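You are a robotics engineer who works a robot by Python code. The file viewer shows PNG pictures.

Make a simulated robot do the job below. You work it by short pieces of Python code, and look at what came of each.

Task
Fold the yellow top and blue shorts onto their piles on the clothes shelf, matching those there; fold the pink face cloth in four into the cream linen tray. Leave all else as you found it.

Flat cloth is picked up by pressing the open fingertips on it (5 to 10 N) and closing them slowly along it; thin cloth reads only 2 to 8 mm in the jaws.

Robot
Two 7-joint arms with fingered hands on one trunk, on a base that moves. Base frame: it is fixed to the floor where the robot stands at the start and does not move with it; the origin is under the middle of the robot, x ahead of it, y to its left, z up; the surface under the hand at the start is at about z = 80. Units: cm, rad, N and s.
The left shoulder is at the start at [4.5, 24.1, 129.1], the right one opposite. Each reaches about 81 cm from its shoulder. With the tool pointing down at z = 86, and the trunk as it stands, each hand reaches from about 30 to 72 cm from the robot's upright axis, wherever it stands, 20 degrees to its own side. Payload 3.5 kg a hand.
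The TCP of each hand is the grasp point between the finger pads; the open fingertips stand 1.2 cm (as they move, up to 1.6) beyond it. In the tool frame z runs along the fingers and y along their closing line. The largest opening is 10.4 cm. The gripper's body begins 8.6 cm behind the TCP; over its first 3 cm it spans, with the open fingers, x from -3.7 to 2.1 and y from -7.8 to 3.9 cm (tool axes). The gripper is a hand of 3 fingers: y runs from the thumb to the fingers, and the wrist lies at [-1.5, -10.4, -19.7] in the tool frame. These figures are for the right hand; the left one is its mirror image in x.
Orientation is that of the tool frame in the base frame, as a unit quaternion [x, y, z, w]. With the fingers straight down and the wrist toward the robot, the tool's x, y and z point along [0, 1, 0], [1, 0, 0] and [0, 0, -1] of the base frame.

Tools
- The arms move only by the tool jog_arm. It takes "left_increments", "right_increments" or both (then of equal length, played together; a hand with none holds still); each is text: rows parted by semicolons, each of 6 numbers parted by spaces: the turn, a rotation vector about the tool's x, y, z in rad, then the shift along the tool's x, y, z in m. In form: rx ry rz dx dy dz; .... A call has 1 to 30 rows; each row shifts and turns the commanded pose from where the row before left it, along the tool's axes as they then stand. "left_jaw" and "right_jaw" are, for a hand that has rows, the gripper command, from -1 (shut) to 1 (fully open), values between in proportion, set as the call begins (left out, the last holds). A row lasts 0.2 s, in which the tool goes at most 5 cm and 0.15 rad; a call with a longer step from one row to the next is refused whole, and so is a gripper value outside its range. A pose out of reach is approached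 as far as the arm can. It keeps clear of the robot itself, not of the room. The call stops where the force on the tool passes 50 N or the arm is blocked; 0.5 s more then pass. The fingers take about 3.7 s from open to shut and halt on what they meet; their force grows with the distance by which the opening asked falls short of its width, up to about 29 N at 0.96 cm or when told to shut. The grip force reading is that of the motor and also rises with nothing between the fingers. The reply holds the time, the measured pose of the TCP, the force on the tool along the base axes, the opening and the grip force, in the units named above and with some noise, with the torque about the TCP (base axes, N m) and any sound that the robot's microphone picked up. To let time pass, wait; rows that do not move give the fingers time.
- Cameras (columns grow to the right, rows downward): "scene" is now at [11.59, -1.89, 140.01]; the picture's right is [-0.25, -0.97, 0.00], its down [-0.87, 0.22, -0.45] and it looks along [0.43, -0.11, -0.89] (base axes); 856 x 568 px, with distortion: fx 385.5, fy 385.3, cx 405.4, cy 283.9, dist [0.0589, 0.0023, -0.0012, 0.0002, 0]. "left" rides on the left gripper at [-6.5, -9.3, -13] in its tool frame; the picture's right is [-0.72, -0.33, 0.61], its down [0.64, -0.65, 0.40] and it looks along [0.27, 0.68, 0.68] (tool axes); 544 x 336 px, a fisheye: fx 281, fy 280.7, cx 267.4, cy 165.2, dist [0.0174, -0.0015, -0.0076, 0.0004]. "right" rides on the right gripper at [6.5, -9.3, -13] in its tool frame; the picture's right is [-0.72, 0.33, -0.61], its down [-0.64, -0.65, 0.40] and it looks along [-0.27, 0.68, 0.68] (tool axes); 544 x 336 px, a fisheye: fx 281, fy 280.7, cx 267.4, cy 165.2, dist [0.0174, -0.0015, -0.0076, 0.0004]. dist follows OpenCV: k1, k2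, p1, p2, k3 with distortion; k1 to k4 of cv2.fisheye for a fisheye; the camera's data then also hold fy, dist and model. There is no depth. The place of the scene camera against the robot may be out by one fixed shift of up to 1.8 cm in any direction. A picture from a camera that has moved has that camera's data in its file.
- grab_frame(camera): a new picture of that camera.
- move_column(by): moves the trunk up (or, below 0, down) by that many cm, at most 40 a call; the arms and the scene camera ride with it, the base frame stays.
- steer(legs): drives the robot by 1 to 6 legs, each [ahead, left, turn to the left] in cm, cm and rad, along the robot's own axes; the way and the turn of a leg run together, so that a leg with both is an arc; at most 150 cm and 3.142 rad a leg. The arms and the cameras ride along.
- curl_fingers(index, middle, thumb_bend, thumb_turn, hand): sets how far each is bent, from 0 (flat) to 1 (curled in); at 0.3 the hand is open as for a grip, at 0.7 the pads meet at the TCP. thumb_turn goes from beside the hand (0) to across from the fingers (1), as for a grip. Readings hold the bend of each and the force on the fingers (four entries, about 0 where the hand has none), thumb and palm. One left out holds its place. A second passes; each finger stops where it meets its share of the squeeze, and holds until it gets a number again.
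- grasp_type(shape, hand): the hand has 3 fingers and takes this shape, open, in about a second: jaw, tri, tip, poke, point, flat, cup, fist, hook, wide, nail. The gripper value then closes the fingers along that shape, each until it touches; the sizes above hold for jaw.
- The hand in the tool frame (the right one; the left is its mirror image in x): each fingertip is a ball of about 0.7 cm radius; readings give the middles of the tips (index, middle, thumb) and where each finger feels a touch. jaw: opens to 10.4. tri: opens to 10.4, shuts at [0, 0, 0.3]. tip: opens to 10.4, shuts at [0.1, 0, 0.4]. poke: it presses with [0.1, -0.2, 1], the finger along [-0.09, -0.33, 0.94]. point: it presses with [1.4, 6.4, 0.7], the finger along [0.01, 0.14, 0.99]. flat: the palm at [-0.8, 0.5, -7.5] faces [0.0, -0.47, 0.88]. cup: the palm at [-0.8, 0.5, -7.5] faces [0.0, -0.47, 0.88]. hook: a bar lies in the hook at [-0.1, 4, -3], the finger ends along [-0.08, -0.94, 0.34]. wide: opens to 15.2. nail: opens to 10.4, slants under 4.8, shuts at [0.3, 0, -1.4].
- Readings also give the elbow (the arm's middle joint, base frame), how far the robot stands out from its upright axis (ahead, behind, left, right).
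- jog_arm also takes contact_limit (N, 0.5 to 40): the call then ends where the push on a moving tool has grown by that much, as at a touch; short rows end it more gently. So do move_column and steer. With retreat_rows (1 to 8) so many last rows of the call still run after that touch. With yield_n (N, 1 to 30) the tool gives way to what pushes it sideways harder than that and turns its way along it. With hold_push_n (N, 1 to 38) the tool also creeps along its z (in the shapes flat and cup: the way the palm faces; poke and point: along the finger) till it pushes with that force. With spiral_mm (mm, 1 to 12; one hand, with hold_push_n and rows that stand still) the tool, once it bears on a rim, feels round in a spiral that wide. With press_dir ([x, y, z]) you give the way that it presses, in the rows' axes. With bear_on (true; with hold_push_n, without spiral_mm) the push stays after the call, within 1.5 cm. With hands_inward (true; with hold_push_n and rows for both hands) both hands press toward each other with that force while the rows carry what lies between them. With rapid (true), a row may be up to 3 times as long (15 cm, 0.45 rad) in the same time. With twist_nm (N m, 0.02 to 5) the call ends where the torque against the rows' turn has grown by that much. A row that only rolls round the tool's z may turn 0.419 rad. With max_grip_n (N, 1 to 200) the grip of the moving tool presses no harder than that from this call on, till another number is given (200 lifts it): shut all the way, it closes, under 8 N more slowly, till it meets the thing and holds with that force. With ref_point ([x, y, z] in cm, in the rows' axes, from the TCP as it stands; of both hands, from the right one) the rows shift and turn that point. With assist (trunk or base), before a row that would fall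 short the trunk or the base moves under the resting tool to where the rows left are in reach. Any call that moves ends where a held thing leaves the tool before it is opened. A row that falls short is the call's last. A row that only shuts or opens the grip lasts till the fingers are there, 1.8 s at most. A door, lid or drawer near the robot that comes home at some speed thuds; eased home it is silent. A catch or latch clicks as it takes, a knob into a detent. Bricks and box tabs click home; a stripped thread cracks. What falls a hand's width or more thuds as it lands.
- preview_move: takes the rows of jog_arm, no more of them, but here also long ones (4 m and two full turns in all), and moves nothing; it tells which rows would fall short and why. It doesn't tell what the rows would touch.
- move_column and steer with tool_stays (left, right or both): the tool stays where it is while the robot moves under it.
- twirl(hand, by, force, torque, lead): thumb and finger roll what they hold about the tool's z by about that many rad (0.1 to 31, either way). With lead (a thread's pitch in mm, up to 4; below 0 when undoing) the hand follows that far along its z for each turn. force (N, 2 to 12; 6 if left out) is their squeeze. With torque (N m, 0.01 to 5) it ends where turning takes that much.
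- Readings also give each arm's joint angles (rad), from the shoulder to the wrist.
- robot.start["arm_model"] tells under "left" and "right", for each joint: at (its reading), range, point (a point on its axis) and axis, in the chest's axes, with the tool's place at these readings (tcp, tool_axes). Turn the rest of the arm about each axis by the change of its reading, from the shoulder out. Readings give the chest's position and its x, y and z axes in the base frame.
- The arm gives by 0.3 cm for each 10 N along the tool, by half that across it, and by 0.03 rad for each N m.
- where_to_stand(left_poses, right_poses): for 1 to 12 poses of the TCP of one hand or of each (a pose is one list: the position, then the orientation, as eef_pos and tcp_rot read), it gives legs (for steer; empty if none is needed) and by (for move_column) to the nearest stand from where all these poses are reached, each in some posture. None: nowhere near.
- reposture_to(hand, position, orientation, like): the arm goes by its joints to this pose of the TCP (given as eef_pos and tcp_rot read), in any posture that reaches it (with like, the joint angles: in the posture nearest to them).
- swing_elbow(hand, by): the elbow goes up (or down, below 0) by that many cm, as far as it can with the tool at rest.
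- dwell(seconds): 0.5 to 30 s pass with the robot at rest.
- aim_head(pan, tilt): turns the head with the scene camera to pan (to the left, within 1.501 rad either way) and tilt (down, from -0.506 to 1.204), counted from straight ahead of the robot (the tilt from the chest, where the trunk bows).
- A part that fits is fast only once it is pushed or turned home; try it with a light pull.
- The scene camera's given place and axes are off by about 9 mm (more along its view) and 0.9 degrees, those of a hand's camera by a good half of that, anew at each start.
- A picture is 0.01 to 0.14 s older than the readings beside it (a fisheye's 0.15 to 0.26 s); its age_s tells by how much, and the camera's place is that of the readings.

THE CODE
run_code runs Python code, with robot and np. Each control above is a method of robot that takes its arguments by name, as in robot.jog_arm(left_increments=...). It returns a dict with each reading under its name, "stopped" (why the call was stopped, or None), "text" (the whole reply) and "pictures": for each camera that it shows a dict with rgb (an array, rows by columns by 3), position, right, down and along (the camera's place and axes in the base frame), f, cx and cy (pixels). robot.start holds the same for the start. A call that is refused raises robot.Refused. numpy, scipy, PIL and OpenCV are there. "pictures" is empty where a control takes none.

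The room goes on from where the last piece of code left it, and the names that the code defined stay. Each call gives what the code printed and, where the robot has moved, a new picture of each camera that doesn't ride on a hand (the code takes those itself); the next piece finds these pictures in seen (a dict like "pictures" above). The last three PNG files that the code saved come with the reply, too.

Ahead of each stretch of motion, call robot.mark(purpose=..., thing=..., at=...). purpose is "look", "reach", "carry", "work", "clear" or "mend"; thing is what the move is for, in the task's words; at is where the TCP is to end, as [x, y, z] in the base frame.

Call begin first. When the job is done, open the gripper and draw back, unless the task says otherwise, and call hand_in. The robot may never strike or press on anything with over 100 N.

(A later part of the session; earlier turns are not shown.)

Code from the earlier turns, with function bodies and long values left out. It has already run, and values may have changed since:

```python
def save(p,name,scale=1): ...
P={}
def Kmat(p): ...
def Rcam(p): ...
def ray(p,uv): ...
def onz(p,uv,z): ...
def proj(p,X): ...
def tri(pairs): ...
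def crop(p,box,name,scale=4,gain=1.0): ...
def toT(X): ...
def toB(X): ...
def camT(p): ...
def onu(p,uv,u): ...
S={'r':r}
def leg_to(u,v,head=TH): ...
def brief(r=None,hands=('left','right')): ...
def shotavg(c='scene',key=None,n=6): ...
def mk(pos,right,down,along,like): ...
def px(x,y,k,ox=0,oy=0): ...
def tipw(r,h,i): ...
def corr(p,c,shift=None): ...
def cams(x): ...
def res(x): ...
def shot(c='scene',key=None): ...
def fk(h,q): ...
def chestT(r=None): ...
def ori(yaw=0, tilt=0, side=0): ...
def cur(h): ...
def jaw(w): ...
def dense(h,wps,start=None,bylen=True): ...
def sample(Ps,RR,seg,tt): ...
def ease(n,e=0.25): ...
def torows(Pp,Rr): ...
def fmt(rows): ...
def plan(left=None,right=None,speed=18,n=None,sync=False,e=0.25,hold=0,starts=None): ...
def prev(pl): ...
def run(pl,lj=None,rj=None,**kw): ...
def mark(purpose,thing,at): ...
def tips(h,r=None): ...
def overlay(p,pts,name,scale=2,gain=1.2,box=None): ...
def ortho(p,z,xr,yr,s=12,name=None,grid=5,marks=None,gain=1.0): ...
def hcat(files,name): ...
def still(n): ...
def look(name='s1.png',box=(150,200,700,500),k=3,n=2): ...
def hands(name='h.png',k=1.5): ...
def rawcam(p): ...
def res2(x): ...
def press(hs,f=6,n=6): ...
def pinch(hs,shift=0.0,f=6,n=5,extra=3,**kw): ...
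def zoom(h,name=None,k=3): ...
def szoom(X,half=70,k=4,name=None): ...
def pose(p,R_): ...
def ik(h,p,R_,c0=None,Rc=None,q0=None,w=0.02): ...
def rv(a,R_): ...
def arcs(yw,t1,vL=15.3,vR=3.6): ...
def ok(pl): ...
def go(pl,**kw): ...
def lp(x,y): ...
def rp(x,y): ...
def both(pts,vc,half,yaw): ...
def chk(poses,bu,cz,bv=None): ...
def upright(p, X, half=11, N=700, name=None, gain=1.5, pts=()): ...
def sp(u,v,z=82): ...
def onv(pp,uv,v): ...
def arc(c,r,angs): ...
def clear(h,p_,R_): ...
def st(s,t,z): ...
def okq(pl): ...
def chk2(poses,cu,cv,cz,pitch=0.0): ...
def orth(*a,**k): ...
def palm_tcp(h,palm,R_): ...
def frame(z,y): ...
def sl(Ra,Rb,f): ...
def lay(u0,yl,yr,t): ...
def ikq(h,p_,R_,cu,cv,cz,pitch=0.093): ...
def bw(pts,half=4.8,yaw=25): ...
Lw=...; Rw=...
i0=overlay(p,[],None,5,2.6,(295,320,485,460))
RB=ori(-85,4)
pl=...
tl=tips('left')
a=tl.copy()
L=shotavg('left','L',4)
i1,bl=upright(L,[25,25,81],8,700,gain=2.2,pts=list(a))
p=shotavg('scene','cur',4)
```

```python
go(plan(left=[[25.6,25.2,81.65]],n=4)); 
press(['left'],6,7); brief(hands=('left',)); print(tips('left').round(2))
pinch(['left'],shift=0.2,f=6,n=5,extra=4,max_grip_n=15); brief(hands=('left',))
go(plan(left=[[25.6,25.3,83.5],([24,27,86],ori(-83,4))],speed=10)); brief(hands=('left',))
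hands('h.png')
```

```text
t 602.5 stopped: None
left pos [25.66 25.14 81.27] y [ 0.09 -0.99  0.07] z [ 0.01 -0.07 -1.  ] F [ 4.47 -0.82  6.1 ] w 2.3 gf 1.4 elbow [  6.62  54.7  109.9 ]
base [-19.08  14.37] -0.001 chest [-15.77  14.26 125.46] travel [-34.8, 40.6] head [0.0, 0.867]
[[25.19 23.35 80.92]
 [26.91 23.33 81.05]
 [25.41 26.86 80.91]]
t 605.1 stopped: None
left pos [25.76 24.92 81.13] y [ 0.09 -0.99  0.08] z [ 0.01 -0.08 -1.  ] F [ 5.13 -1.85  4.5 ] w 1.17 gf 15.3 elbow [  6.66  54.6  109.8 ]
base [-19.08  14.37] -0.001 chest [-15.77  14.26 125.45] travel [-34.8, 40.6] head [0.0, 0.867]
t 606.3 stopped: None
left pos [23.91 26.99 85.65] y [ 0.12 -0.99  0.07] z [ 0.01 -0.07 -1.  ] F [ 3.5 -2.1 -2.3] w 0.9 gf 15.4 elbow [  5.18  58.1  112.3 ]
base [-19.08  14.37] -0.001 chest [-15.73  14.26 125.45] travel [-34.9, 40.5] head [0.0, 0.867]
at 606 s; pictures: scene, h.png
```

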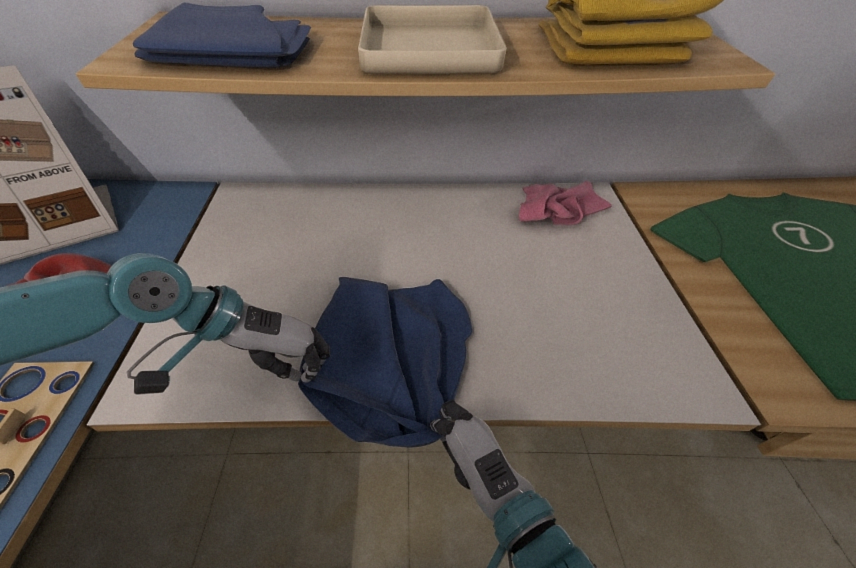

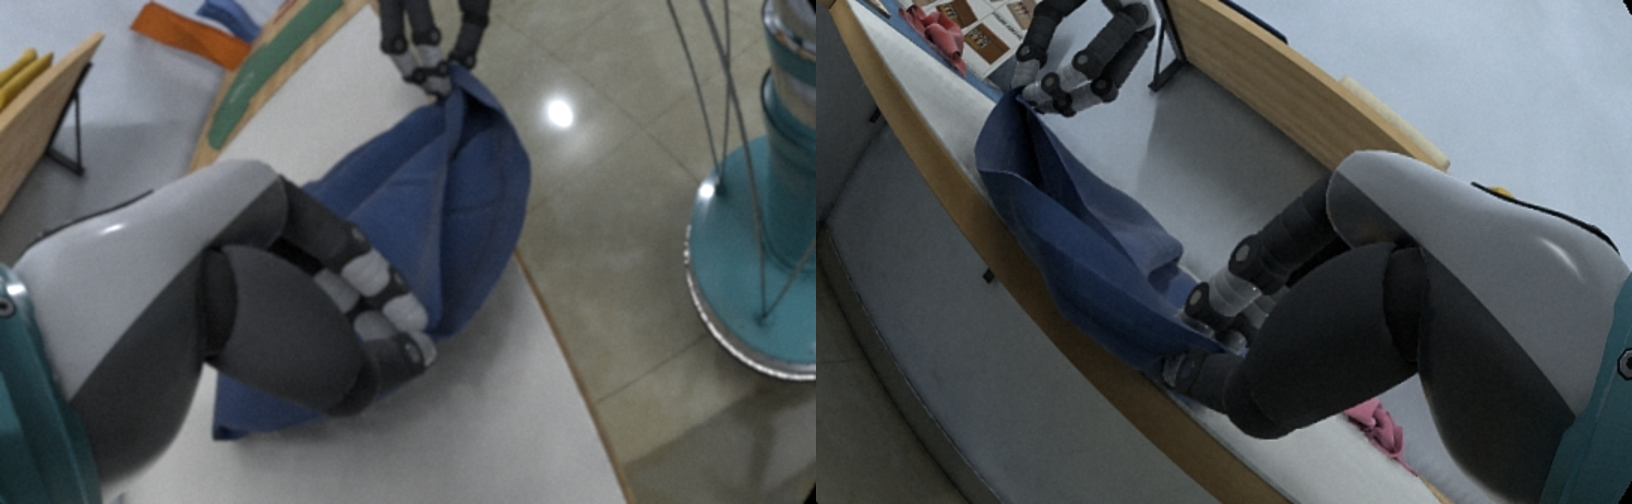

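```python
pl=plan(left=[([21,29,85],ori(-80,4)),([18.3,30,83.2],ori(-75,4))],speed=7)
go(pl); brief()
p=shotavg('scene','cur',6)
ortho(p,80.8,(10,55),(-8,42),s=18,name='o.png',gain=2.2)
hands('h.png')
```

```text
t 608.4 stopped: stopped in row 7 (left hand): the held thing left the tool; the commanded pose is now the measured one
left pos [18.3  30.03 83.29] y [ 0.26 -0.96  0.06] z [ 0.02 -0.06 -1.  ] F [ 3.47 -1.03 -2.1 ] w 0.0 gf 0.6 elbow [  0.72  61.97 113.  ]
right pos [17.57  7.39 82.95] y [0.64 0.3  0.71] z [ 0.64  0.3  -0.71] F [-0.05 -1.43  0.8 ] w 0.04 gf 17.9 elbow [-25.7  -13.69  97.6 ]
base [-19.08  14.37] -0.001 chest [-15.73  14.27 125.43] travel [-34.8, 40.6] head [0.0, 0.867]
at 609 s; pictures: scene, o.png, h.png
```

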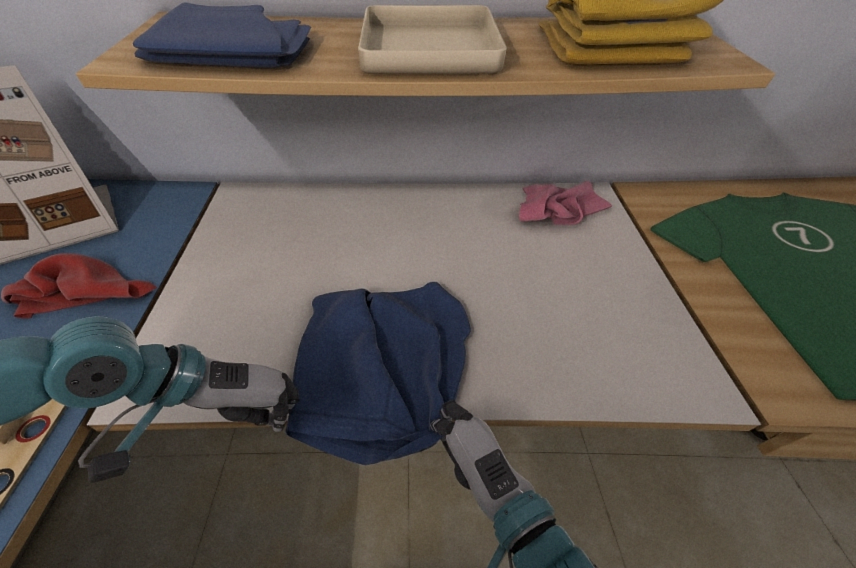

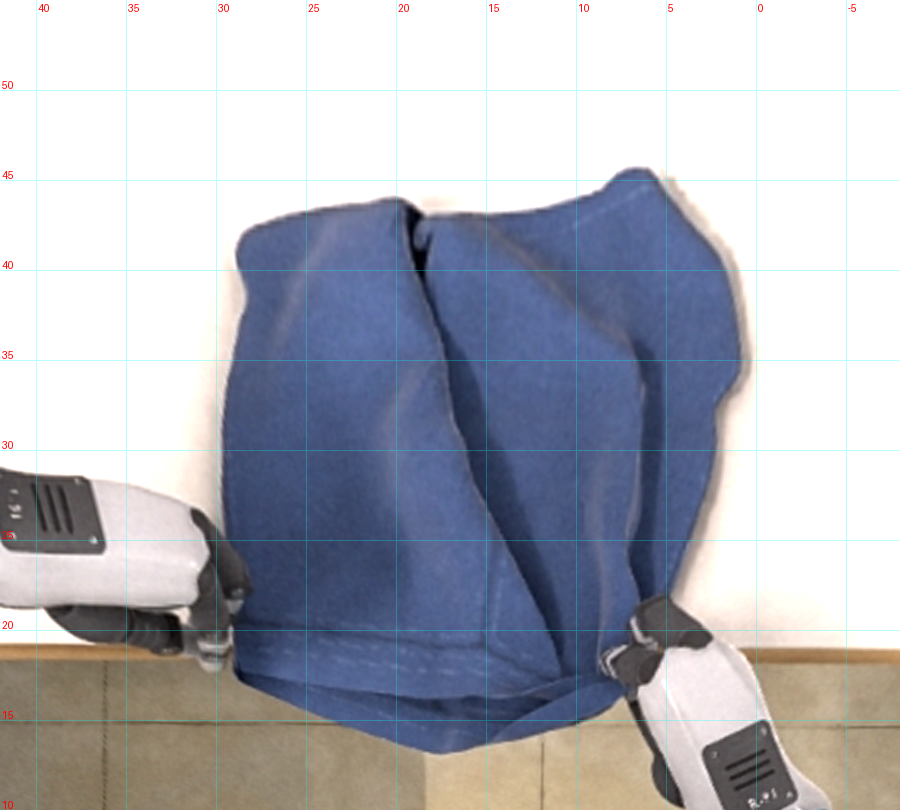

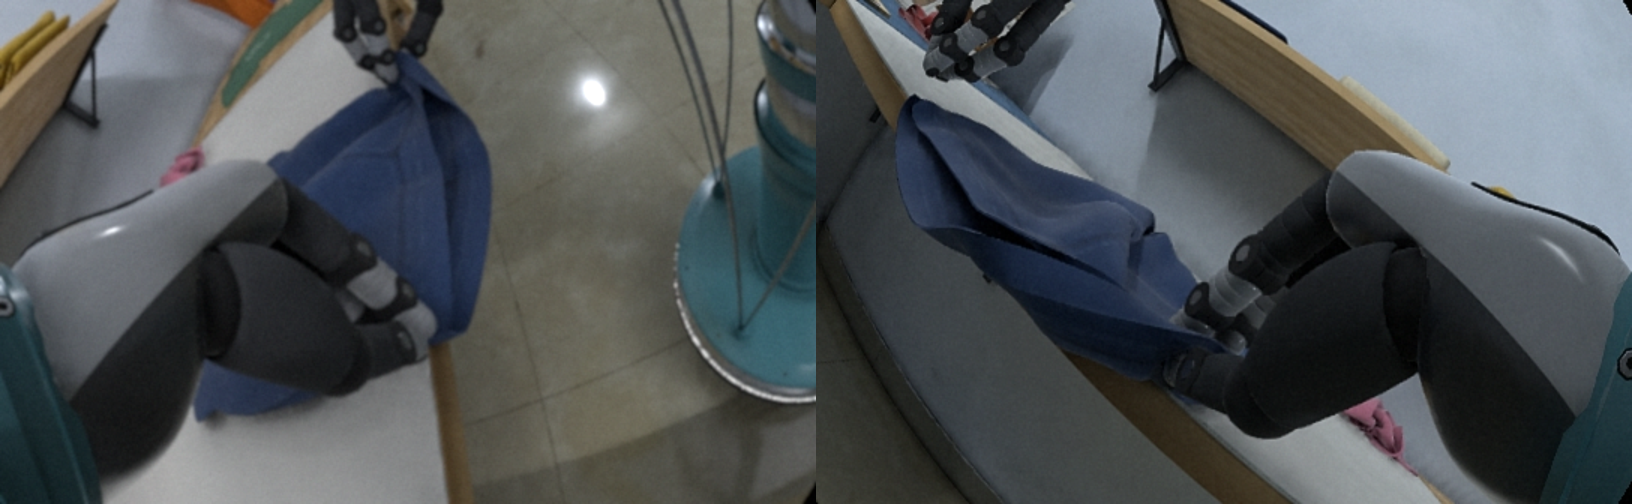

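```python
L=shotavg('left','L',6);R_=shotavg('right','R',6)
i1,bl=upright(L,[18,27,80.5],8,600,gain=2.4)
i2,br=upright(R_,[18,27,80.5],8,600,gain=2.4)
i0,bs=upright(p,[18,27,80.5],8,600,gain=2.4)
hcat([i0,i1,i2],'o.png')
print(np.round(L['position'],1),np.round(R_['position'],1))
```

```text
[ 9.3 37.9 95.8] [ 1.1  6.9 85.7]
at 609 s; pictures: o.png
```

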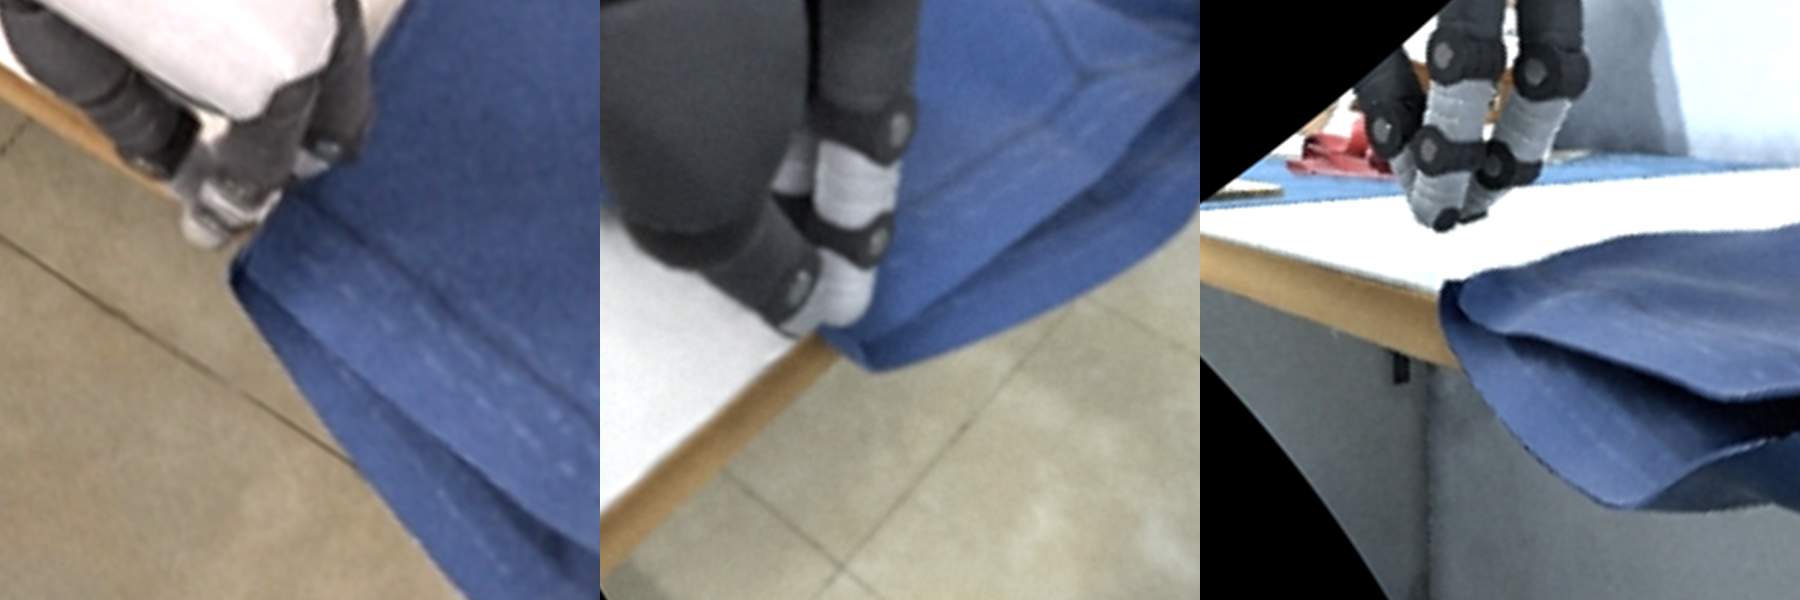

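```python
print('corner',tri([(p,bs(232,275)),(L,bl(272,370)),(R_,br(243,295))]))
print('edge L',[onz(L,bl(*q),80.1).round(2) for q in [(10,510),(100,425),(200,345)]])
print('edge S',[onz(p,bs(*q),80.1).round(2) for q in [(10,62),(100,130)]])
print('edge R',[onz(R_,br(*q),80.1).round(2) for q in [(10,232),(200,285)]])
print('low panel',tri([(p,(365,464)),(R_,br(425,508))]))
```

```text
corner (array([17.49, 28.99, 80.3 ]), [0.16, 0.28, 0.13])
edge L [array([[19.3 , 35.56, 80.1 ]]), array([[19.43, 32.85, 80.1 ]]), array([[19.27, 29.58, 80.1 ]])]
edge S [array([[19.69, 38.02, 80.1 ]]), array([[19.35, 34.63, 80.1 ]])]
edge R [array([[19.49, 48.55, 80.1 ]]), array([[18.48, 32.4 , 80.1 ]])]
low panel (array([13.6 , 17.97, 78.75]), [0.25, 0.25])
at 609 s; pictures: none, as the robot has not moved
```

```python
RO=ori(-55,40)
mark('mend','blue shorts',[18.9,27.2,82])
pl=plan(left=[([16.5,31.5,83.3],ori(-65,24)),([15.8,29.5,81.3],RO),([18.7,26.3,81.0],RO)],speed=9,e=0.3)
print(okq(pl))
go(pl,lj=jaw(4.5),contact_limit=8); brief(hands=('left',)); print(tips('left').round(2))
L=shotavg('left','L',4);R_=shotavg('right','R',4);p=shotavg('scene','cur',4)
i1,bl=upright(L,[18,27,80.5],8,600,gain=2.4)
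i2,br=upright(R_,[18,27,80.5],8,600,gain=2.4)
i0,bs=upright(p,[18,27,80.5],8,600,gain=2.4)
hcat([i0,i1,i2],'o.png')
```

```text
True
t 614.7 stopped: None
left pos [18.71 26.34 80.95] y [ 0.44 -0.63  0.64] z [ 0.36 -0.52 -0.77] F [-1.66  2.12  0.2 ] w 4.37 gf 0.1 elbow [-13.52  57.15 101.5 ]
base [-19.08  14.37] -0.001 chest [-15.73  14.26 125.43] travel [-34.8, 40.6] head [0.0, 0.867]
[[19.7  23.82 82.64]
 [21.04 24.87 82.52]
 [17.41 28.04 78.81]]
at 615 s; pictures: scene, o.png
```

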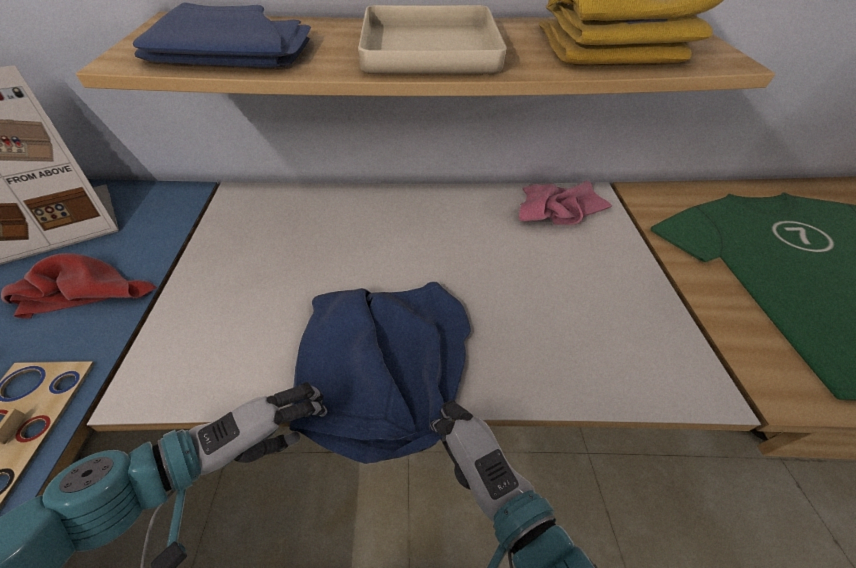

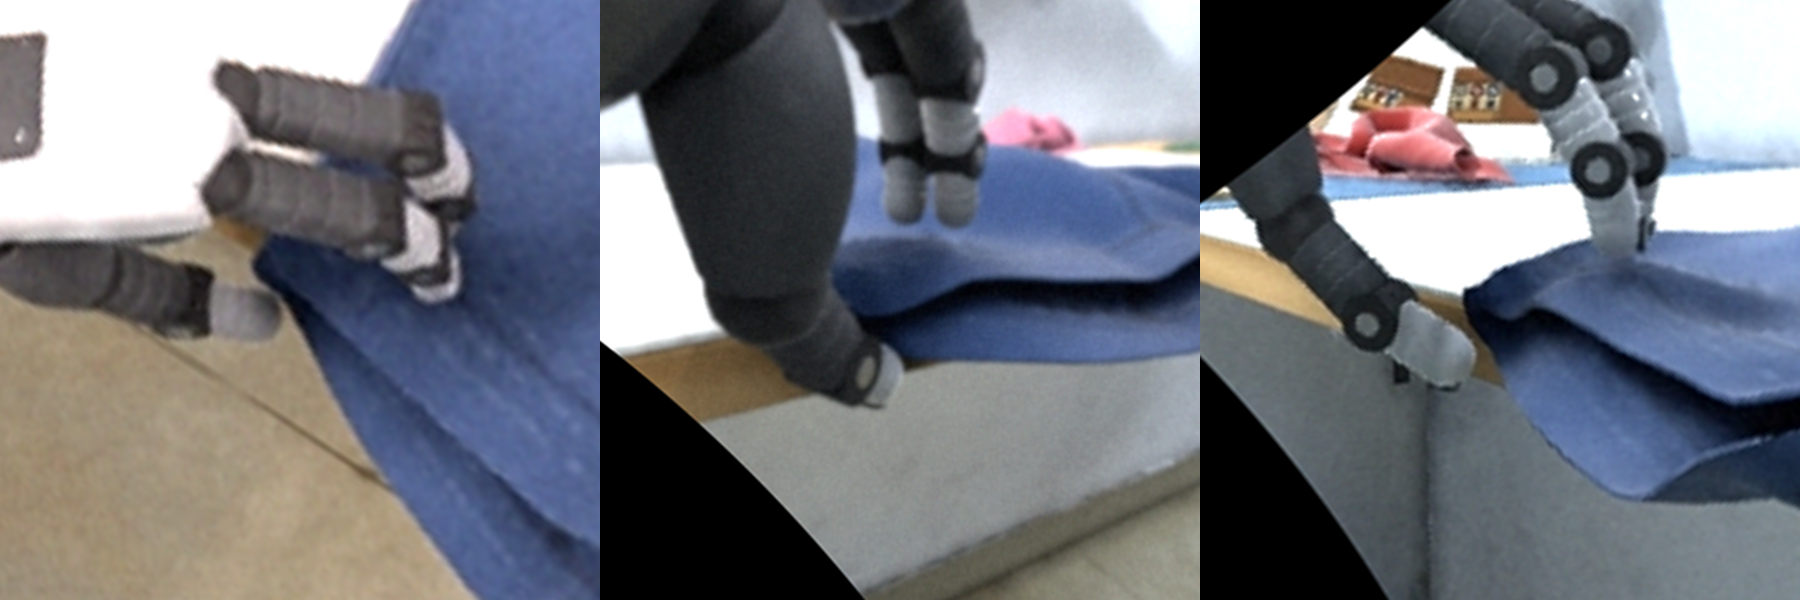

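```python
go(plan(left=[([18.9,25.8,80.95],RO),([19.35,24.4,81.0],RO)],n=4),lj=jaw(5.6),contact_limit=8); print(tips('left').round(2))
pl=plan(left=[([19.0,25.8,81.95],RO)],n=10,e=0.1,hold=4)
go(pl,lj=-1,max_grip_n=18); brief(hands=('left',)); print(tips('left').round(2))
L=shotavg('left','L',4);R_=shotavg('right','R',4);p=shotavg('scene','cur',4)
i1,bl=upright(L,[18,25,81],8,600,gain=2.4)
i2,br=upright(R_,[18,25,81],8,600,gain=2.4)
i0,bs=upright(p,[18,25,81],8,600,gain=2.4)
hcat([i0,i1,i2],'o.png')
```

```text
[[20.46 21.58 83.  ]
 [21.8  22.54 82.97]
 [17.84 26.43 78.59]]
t 619.0 stopped: None
left pos [18.99 25.7  81.95] y [ 0.44 -0.62  0.65] z [ 0.37 -0.53 -0.76] F [-0.08 -2.64  0.8 ] w 0.0 gf 18.3 elbow [-13.24  57.26 101.6 ]
base [-19.08  14.37] -0.001 chest [-15.73  14.26 125.43] travel [-34.8, 40.6] head [0.0, 0.867]
[[18.62 24.97 81.77]
 [20.03 25.99 81.7 ]
 [18.47 26.26 80.89]]
at 619 s; pictures: scene, o.png
```

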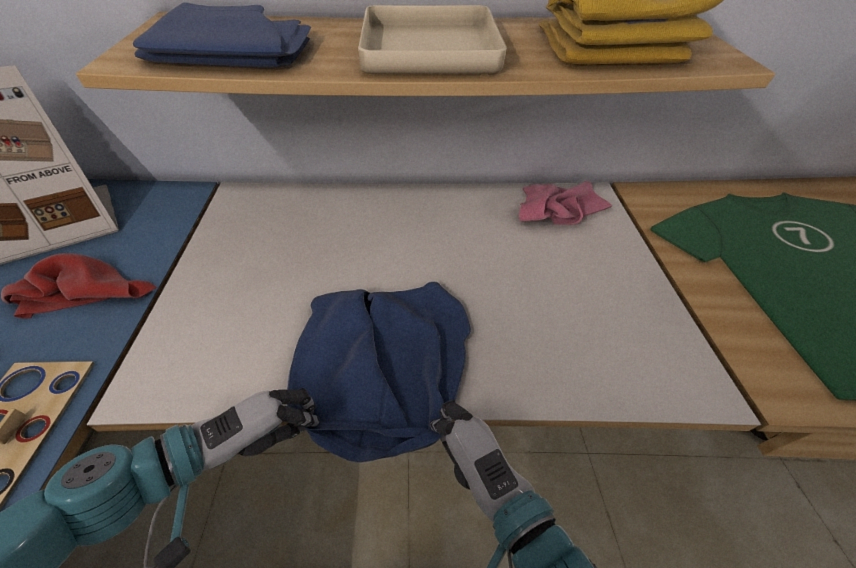

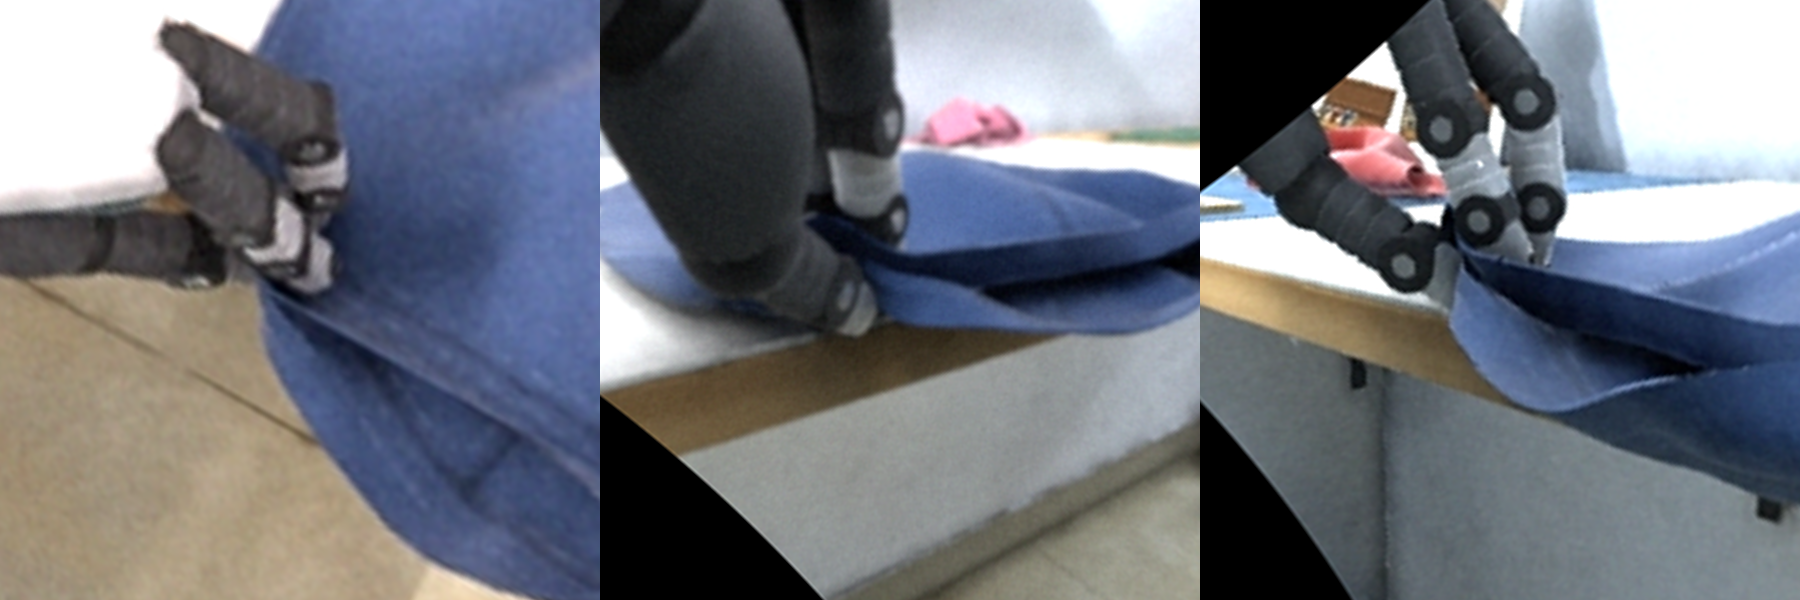

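```python
pl=plan(left=[([18.2,28,82.9],RO),([17.6,30.2,83],RO)],speed=4)
go(pl,contact_limit=4); brief()
L=shotavg('left','L',4);R_=shotavg('right','R',4);p=shotavg('scene','cur',6)
i1,bl=upright(L,[18,17,81],12,700,gain=2.4)
i2,br=upright(R_,[18,17,81],12,700,gain=2.4)
hcat([i1,i2],'h.png')
ortho(p,80.8,(10,55),(-8,42),s=18,name='o.png',gain=2.2)
```

```text
t 620.4 stopped: stopped in row 3 (left hand): the force on the tool changed by as much as was asked; the commanded pose now lies on the row's line, as far along as the tool got
left pos [18.61 26.31 82.33] y [ 0.44 -0.63  0.64] z [ 0.36 -0.53 -0.77] F [-0.46 -3.78  0.4 ] w 0.0 gf 17.4 elbow [-13.61  57.87 102.1 ]
right pos [17.57  7.65 82.97] y [0.64 0.29 0.71] z [ 0.64  0.3  -0.71] F [-0.12  2.34  0.5 ] w 0.0 gf 17.7 elbow [-25.68 -13.46  97.6 ]
base [-19.08  14.37] -0.001 chest [-15.73  14.28 125.43] travel [-34.8, 40.6] head [0.0, 0.867]
at 620 s; pictures: scene, h.png, o.png
```

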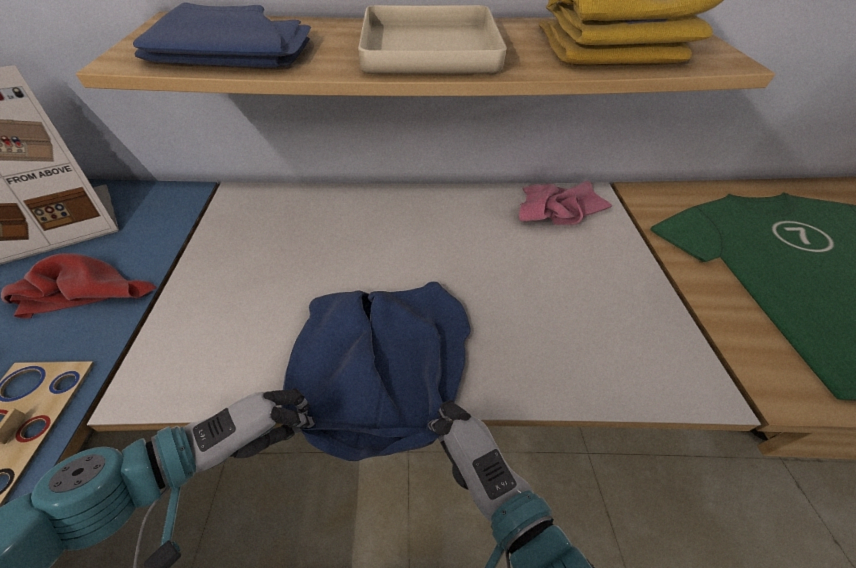

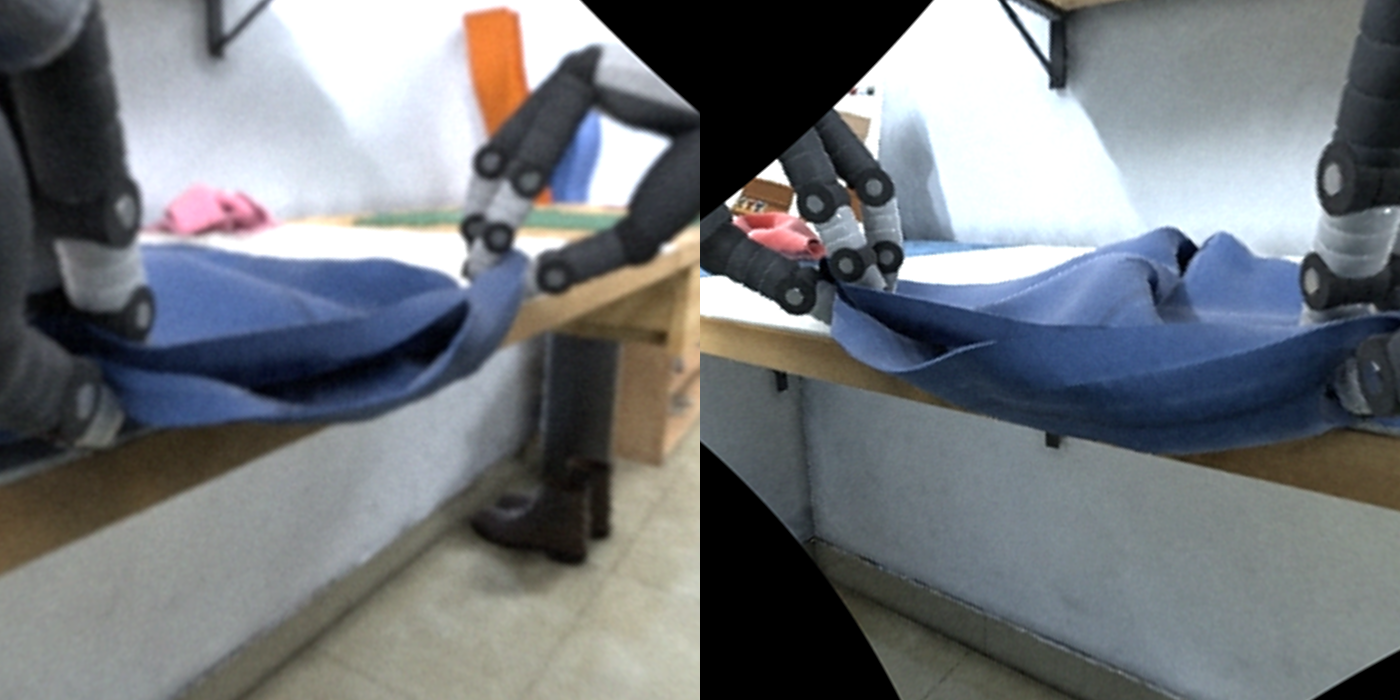

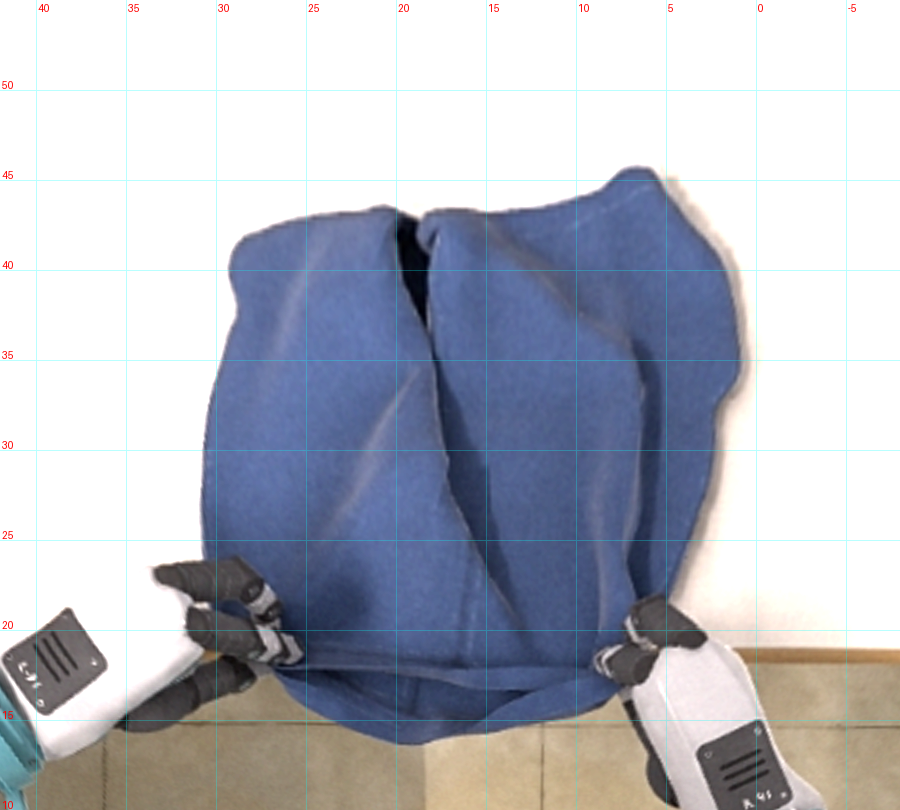

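```python
def bw2(pts,half=9.2):
    return [([u,v+half,z],ori(yl,t)) for u,v,z,t,yl,yr in pts],[([u,v-half,z],ori(yr,t)) for u,v,z,t,yl,yr in pts]
mark('mend','blue shorts',[48,10,116])
Lw,Rw=bw2([(21,16.5,88,44,-52,27),(33,13,102,48,-45,32),(44,10.5,114,54,-40,35),(48.5,10,116,56,-40,35)])
pl=plan(left=Lw,right=Rw,speed=14,sync=True); print(okq(pl))
go(pl); brief()
robot.dwell(seconds=0.6)
p=shotavg('scene','cur',6)
overlay(p,[],'o.png',3.5,2.2,(300,50,570,330))
hands('h.png')
```

```text
True
t 625.1 stopped: None
left pos [ 48.63  19.37 116.06] y [ 0.43 -0.36  0.83] z [ 0.64 -0.53 -0.56] F [-1.07 -1.32  0.9 ] w 0.0 gf 17.8 elbow [ 11.97  53.59 120.1 ]
right pos [ 48.52   0.7  115.99] y [0.46 0.32 0.83] z [ 0.68  0.47 -0.56] F [ 0.37  0.92 -0.6 ] w 0.0 gf 18.3 elbow [  7.83 -28.28 114.9 ]
base [-19.08  14.37] -0.001 chest [-15.73  14.26 125.46] travel [-34.8, 40.6] head [0.0, 0.867]
at 628 s; pictures: scene, o.png, h.png
```

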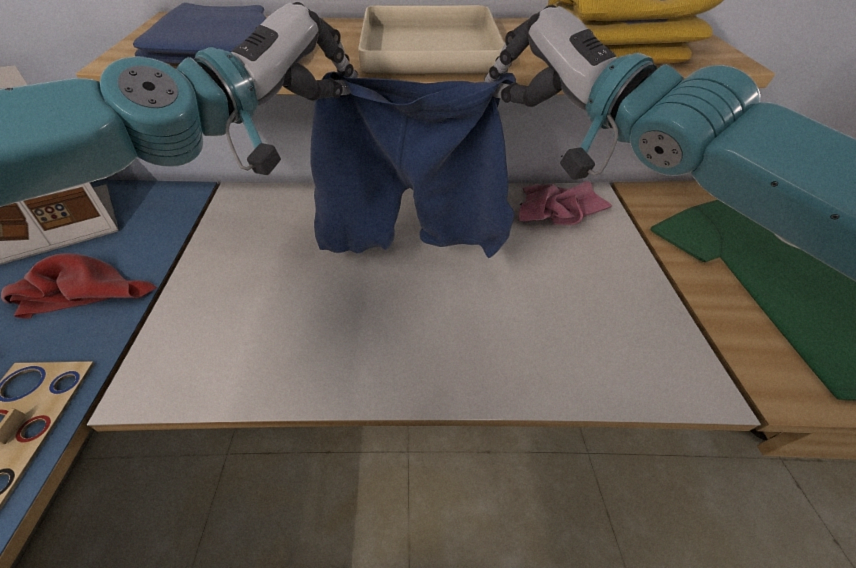

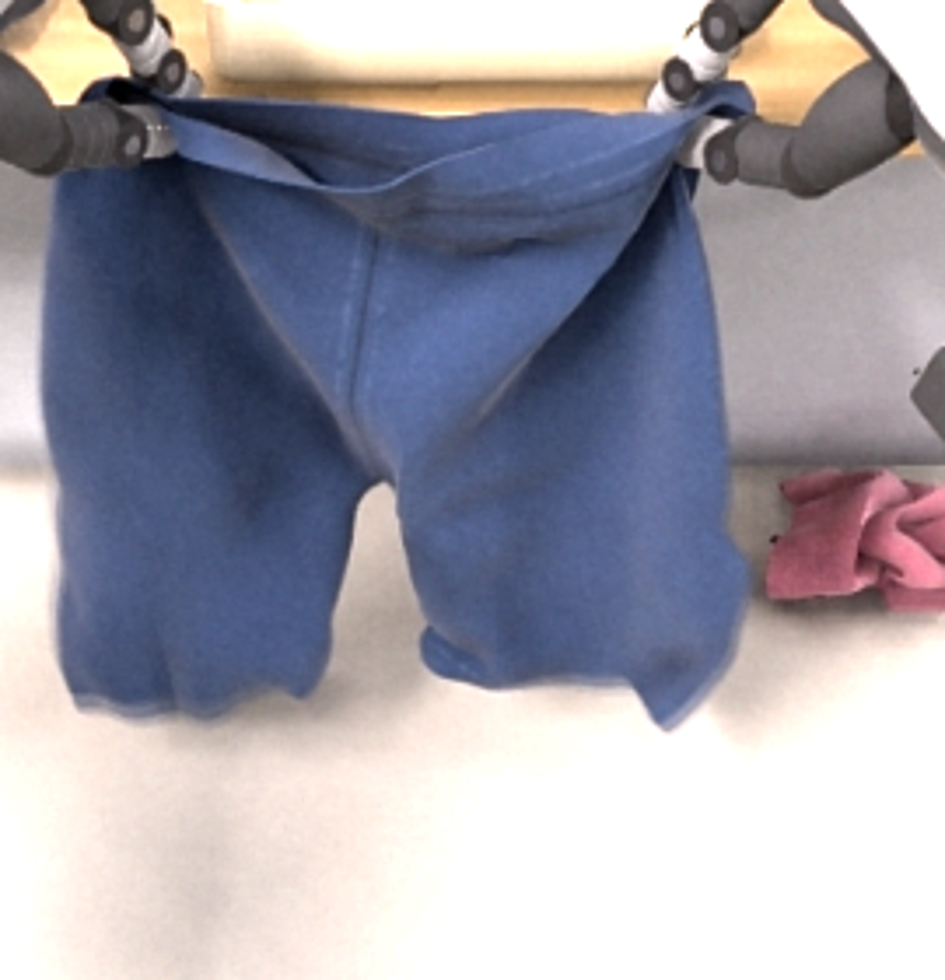

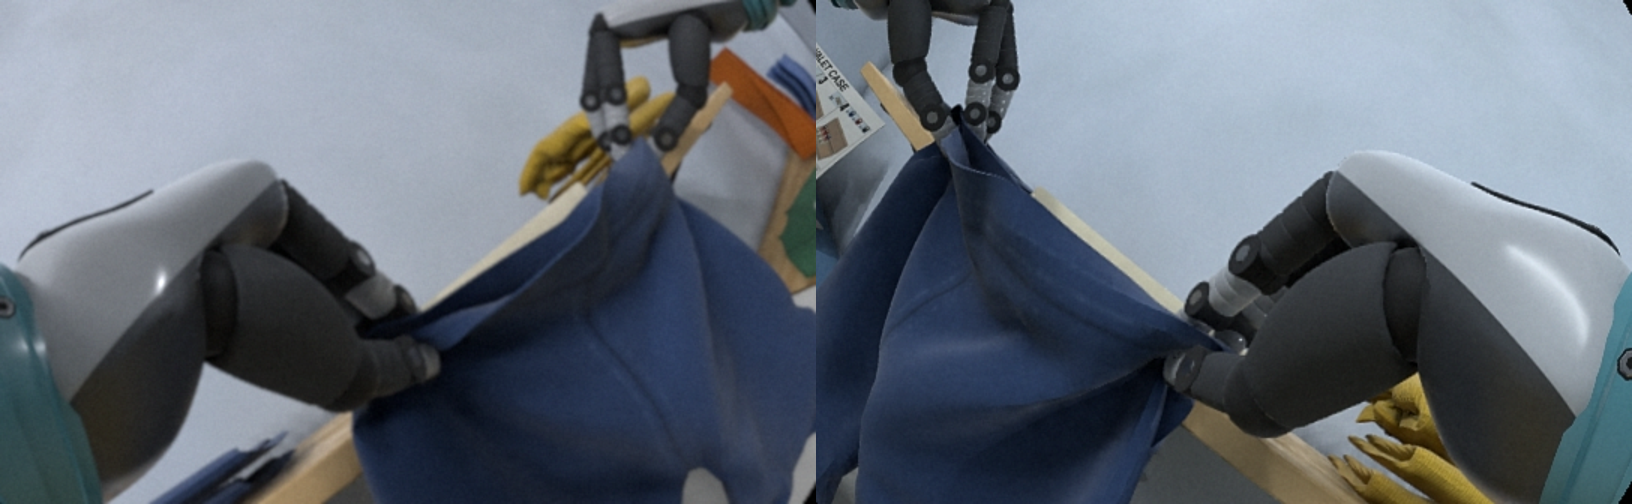

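```python
for uu in (48,50,52):
    o=np.array(p['position']); X=onz(p,(345,252),80)[0]; t=(uu-o[0])/(X[0]-o[0]); print(uu,(o+t*(X-o)).round(1))
Lw,Rw=bw2([(49.8,10,114,56,-40,35),(49.3,10,110.5,56,-40,35),(44,10,105.5,54,-41,35),(34,10,96.5,50,-44,35),(24,10,87.5,46,-47,35),(19,10,83.6,44,-50,35),(17.2,10,82.6,42,-50,35)])
pl=plan(left=Lw,right=Rw,speed=11,sync=True); print(okq(pl))
go(pl); brief()
p=shotavg('scene','cur',6)
ortho(p,80.8,(10,55),(-15,35),s=18,name='o.png',gain=2.2)
L=shotavg('left','L',4);R_=shotavg('right','R',4)
i1,bl=upright(L,[18,10,81],12,700,gain=2.4)
i2,br=upright(R_,[18,10,81],12,700,gain=2.4)
hcat([i1,i2],'h.png')
```

```text
48 [48.  22.9 86.5]
50 [50.  23.3 84.5]
52 [52.  23.7 82.6]
True
t 634.1 stopped: None
left pos [17.35 19.15 82.49] y [ 0.47 -0.56  0.68] z [ 0.44 -0.52 -0.74] F [-0.36 -0.69  1.5 ] w 0.0 gf 17.9 elbow [ -7.94  57.55 102.6 ]
right pos [17.14  0.88 82.62] y [0.61 0.43 0.67] z [ 0.55  0.39 -0.74] F [0.07 0.35 0.9 ] w 0.0 gf 18.0 elbow [-20.99 -26.36 100.9 ]
base [-19.08  14.37] -0.001 chest [-15.75  14.27 125.48] travel [-34.8, 40.6] head [0.0, 0.867]
at 634 s; pictures: scene, o.png, h.png
```

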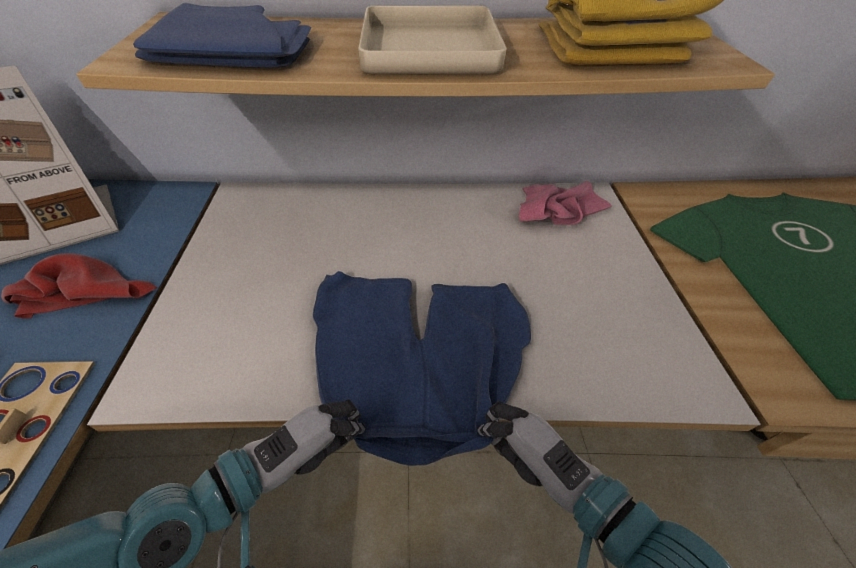

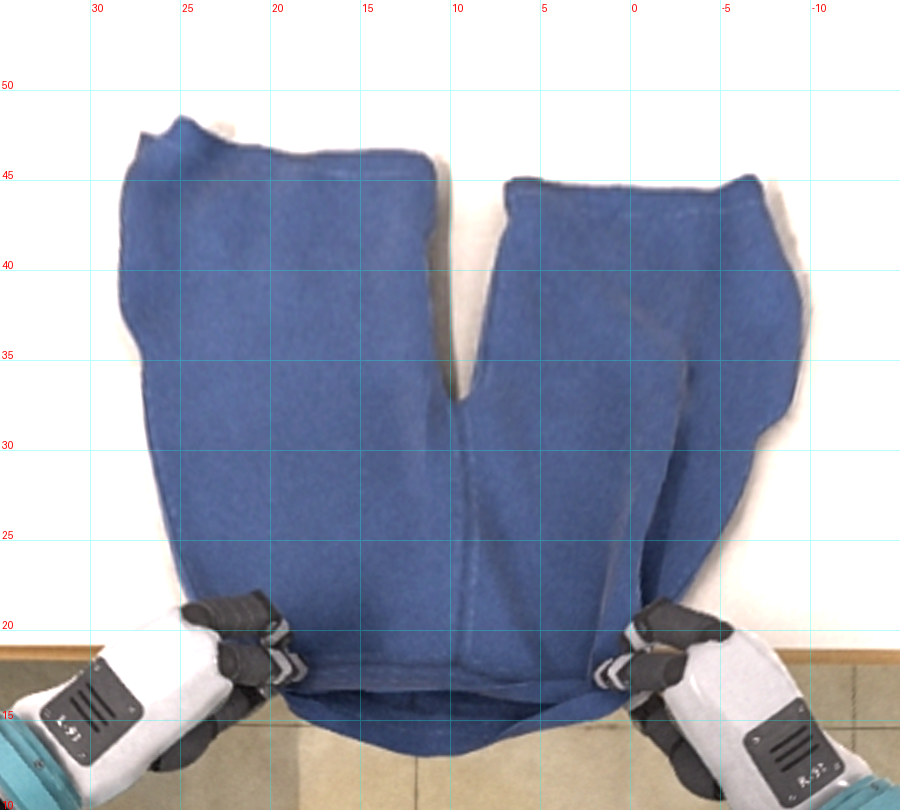

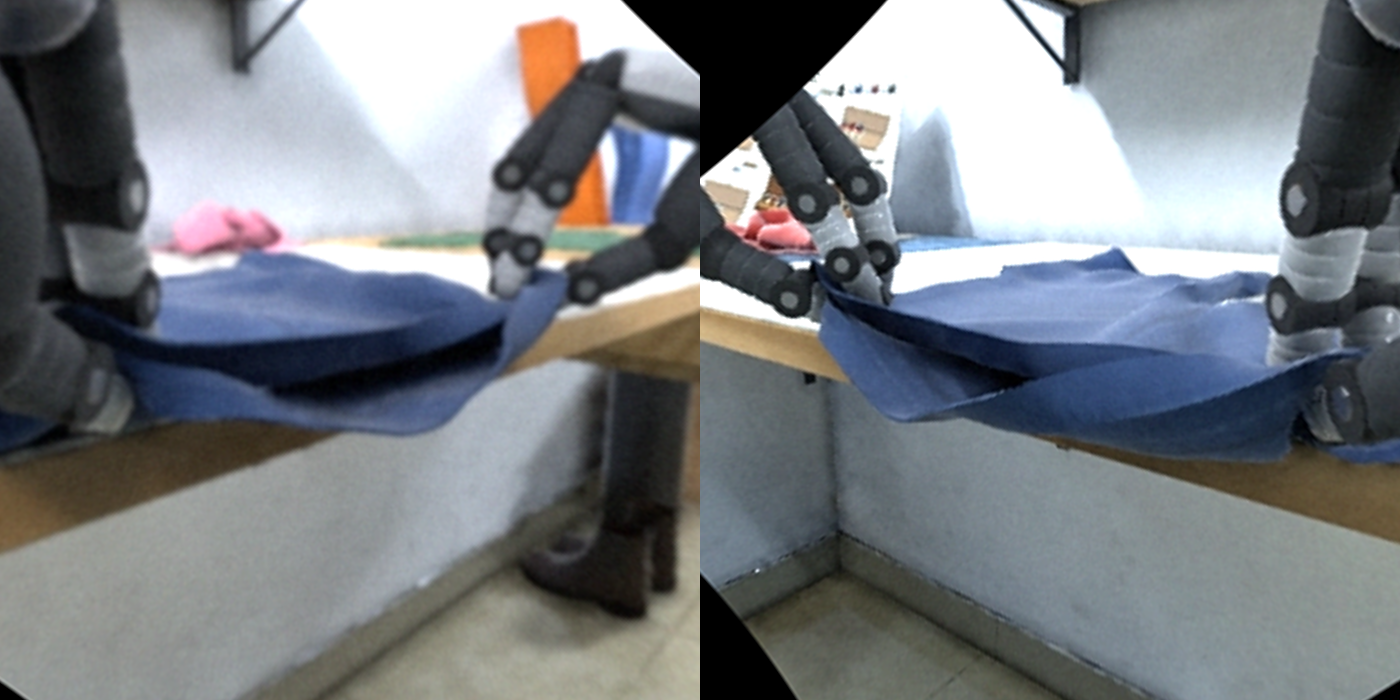

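```python
Lw,Rw=bw2([(17.8,10,82.2,45,-50,35),(19.7,10,82.15,48,-50,35)])
pl=plan(left=Lw,right=Rw,speed=5,sync=True); print(okq(pl))
go(pl); brief(); print(tips('left').round(1),tips('right').round(1))
p=shotavg('scene','cur',6)
ortho(p,80.8,(10,55),(-15,35),s=18,name='o.png',gain=2.2)
L=shotavg('left','L',4);R_=shotavg('right','R',4)
i1,bl=upright(L,[19,10,81],12,700,gain=2.4)
i2,br=upright(R_,[19,10,81],12,700,gain=2.4)
hcat([i1,i2],'h.png')
```

```text
True
t 635.4 stopped: None
left pos [19.69 19.17 82.14] y [ 0.43 -0.51  0.74] z [ 0.48 -0.57 -0.67] F [-1.58 -0.89  0.9 ] w 0.0 gf 17.3 elbow [ -5.03  56.83 103.  ]
right pos [19.66  0.79 82.15] y [0.55 0.38 0.74] z [ 0.61  0.42 -0.67] F [-0.8  0.1  0.7] w 0.0 gf 18.3 elbow [-18.76 -25.74 100.  ]
base [-19.08  14.37] -0.001 chest [-15.74  14.27 125.48] travel [-34.8, 40.6] head [0.0, 0.867]
[[19.6 18.4 82.1]
 [20.7 19.6 81.9]
 [19.3 19.6 81.1]] [[19.5  1.4 82. ]
 [20.4  0.1 81.9]
 [19.1  0.3 81. ]]
at 635 s; pictures: scene, o.png, h.png
```

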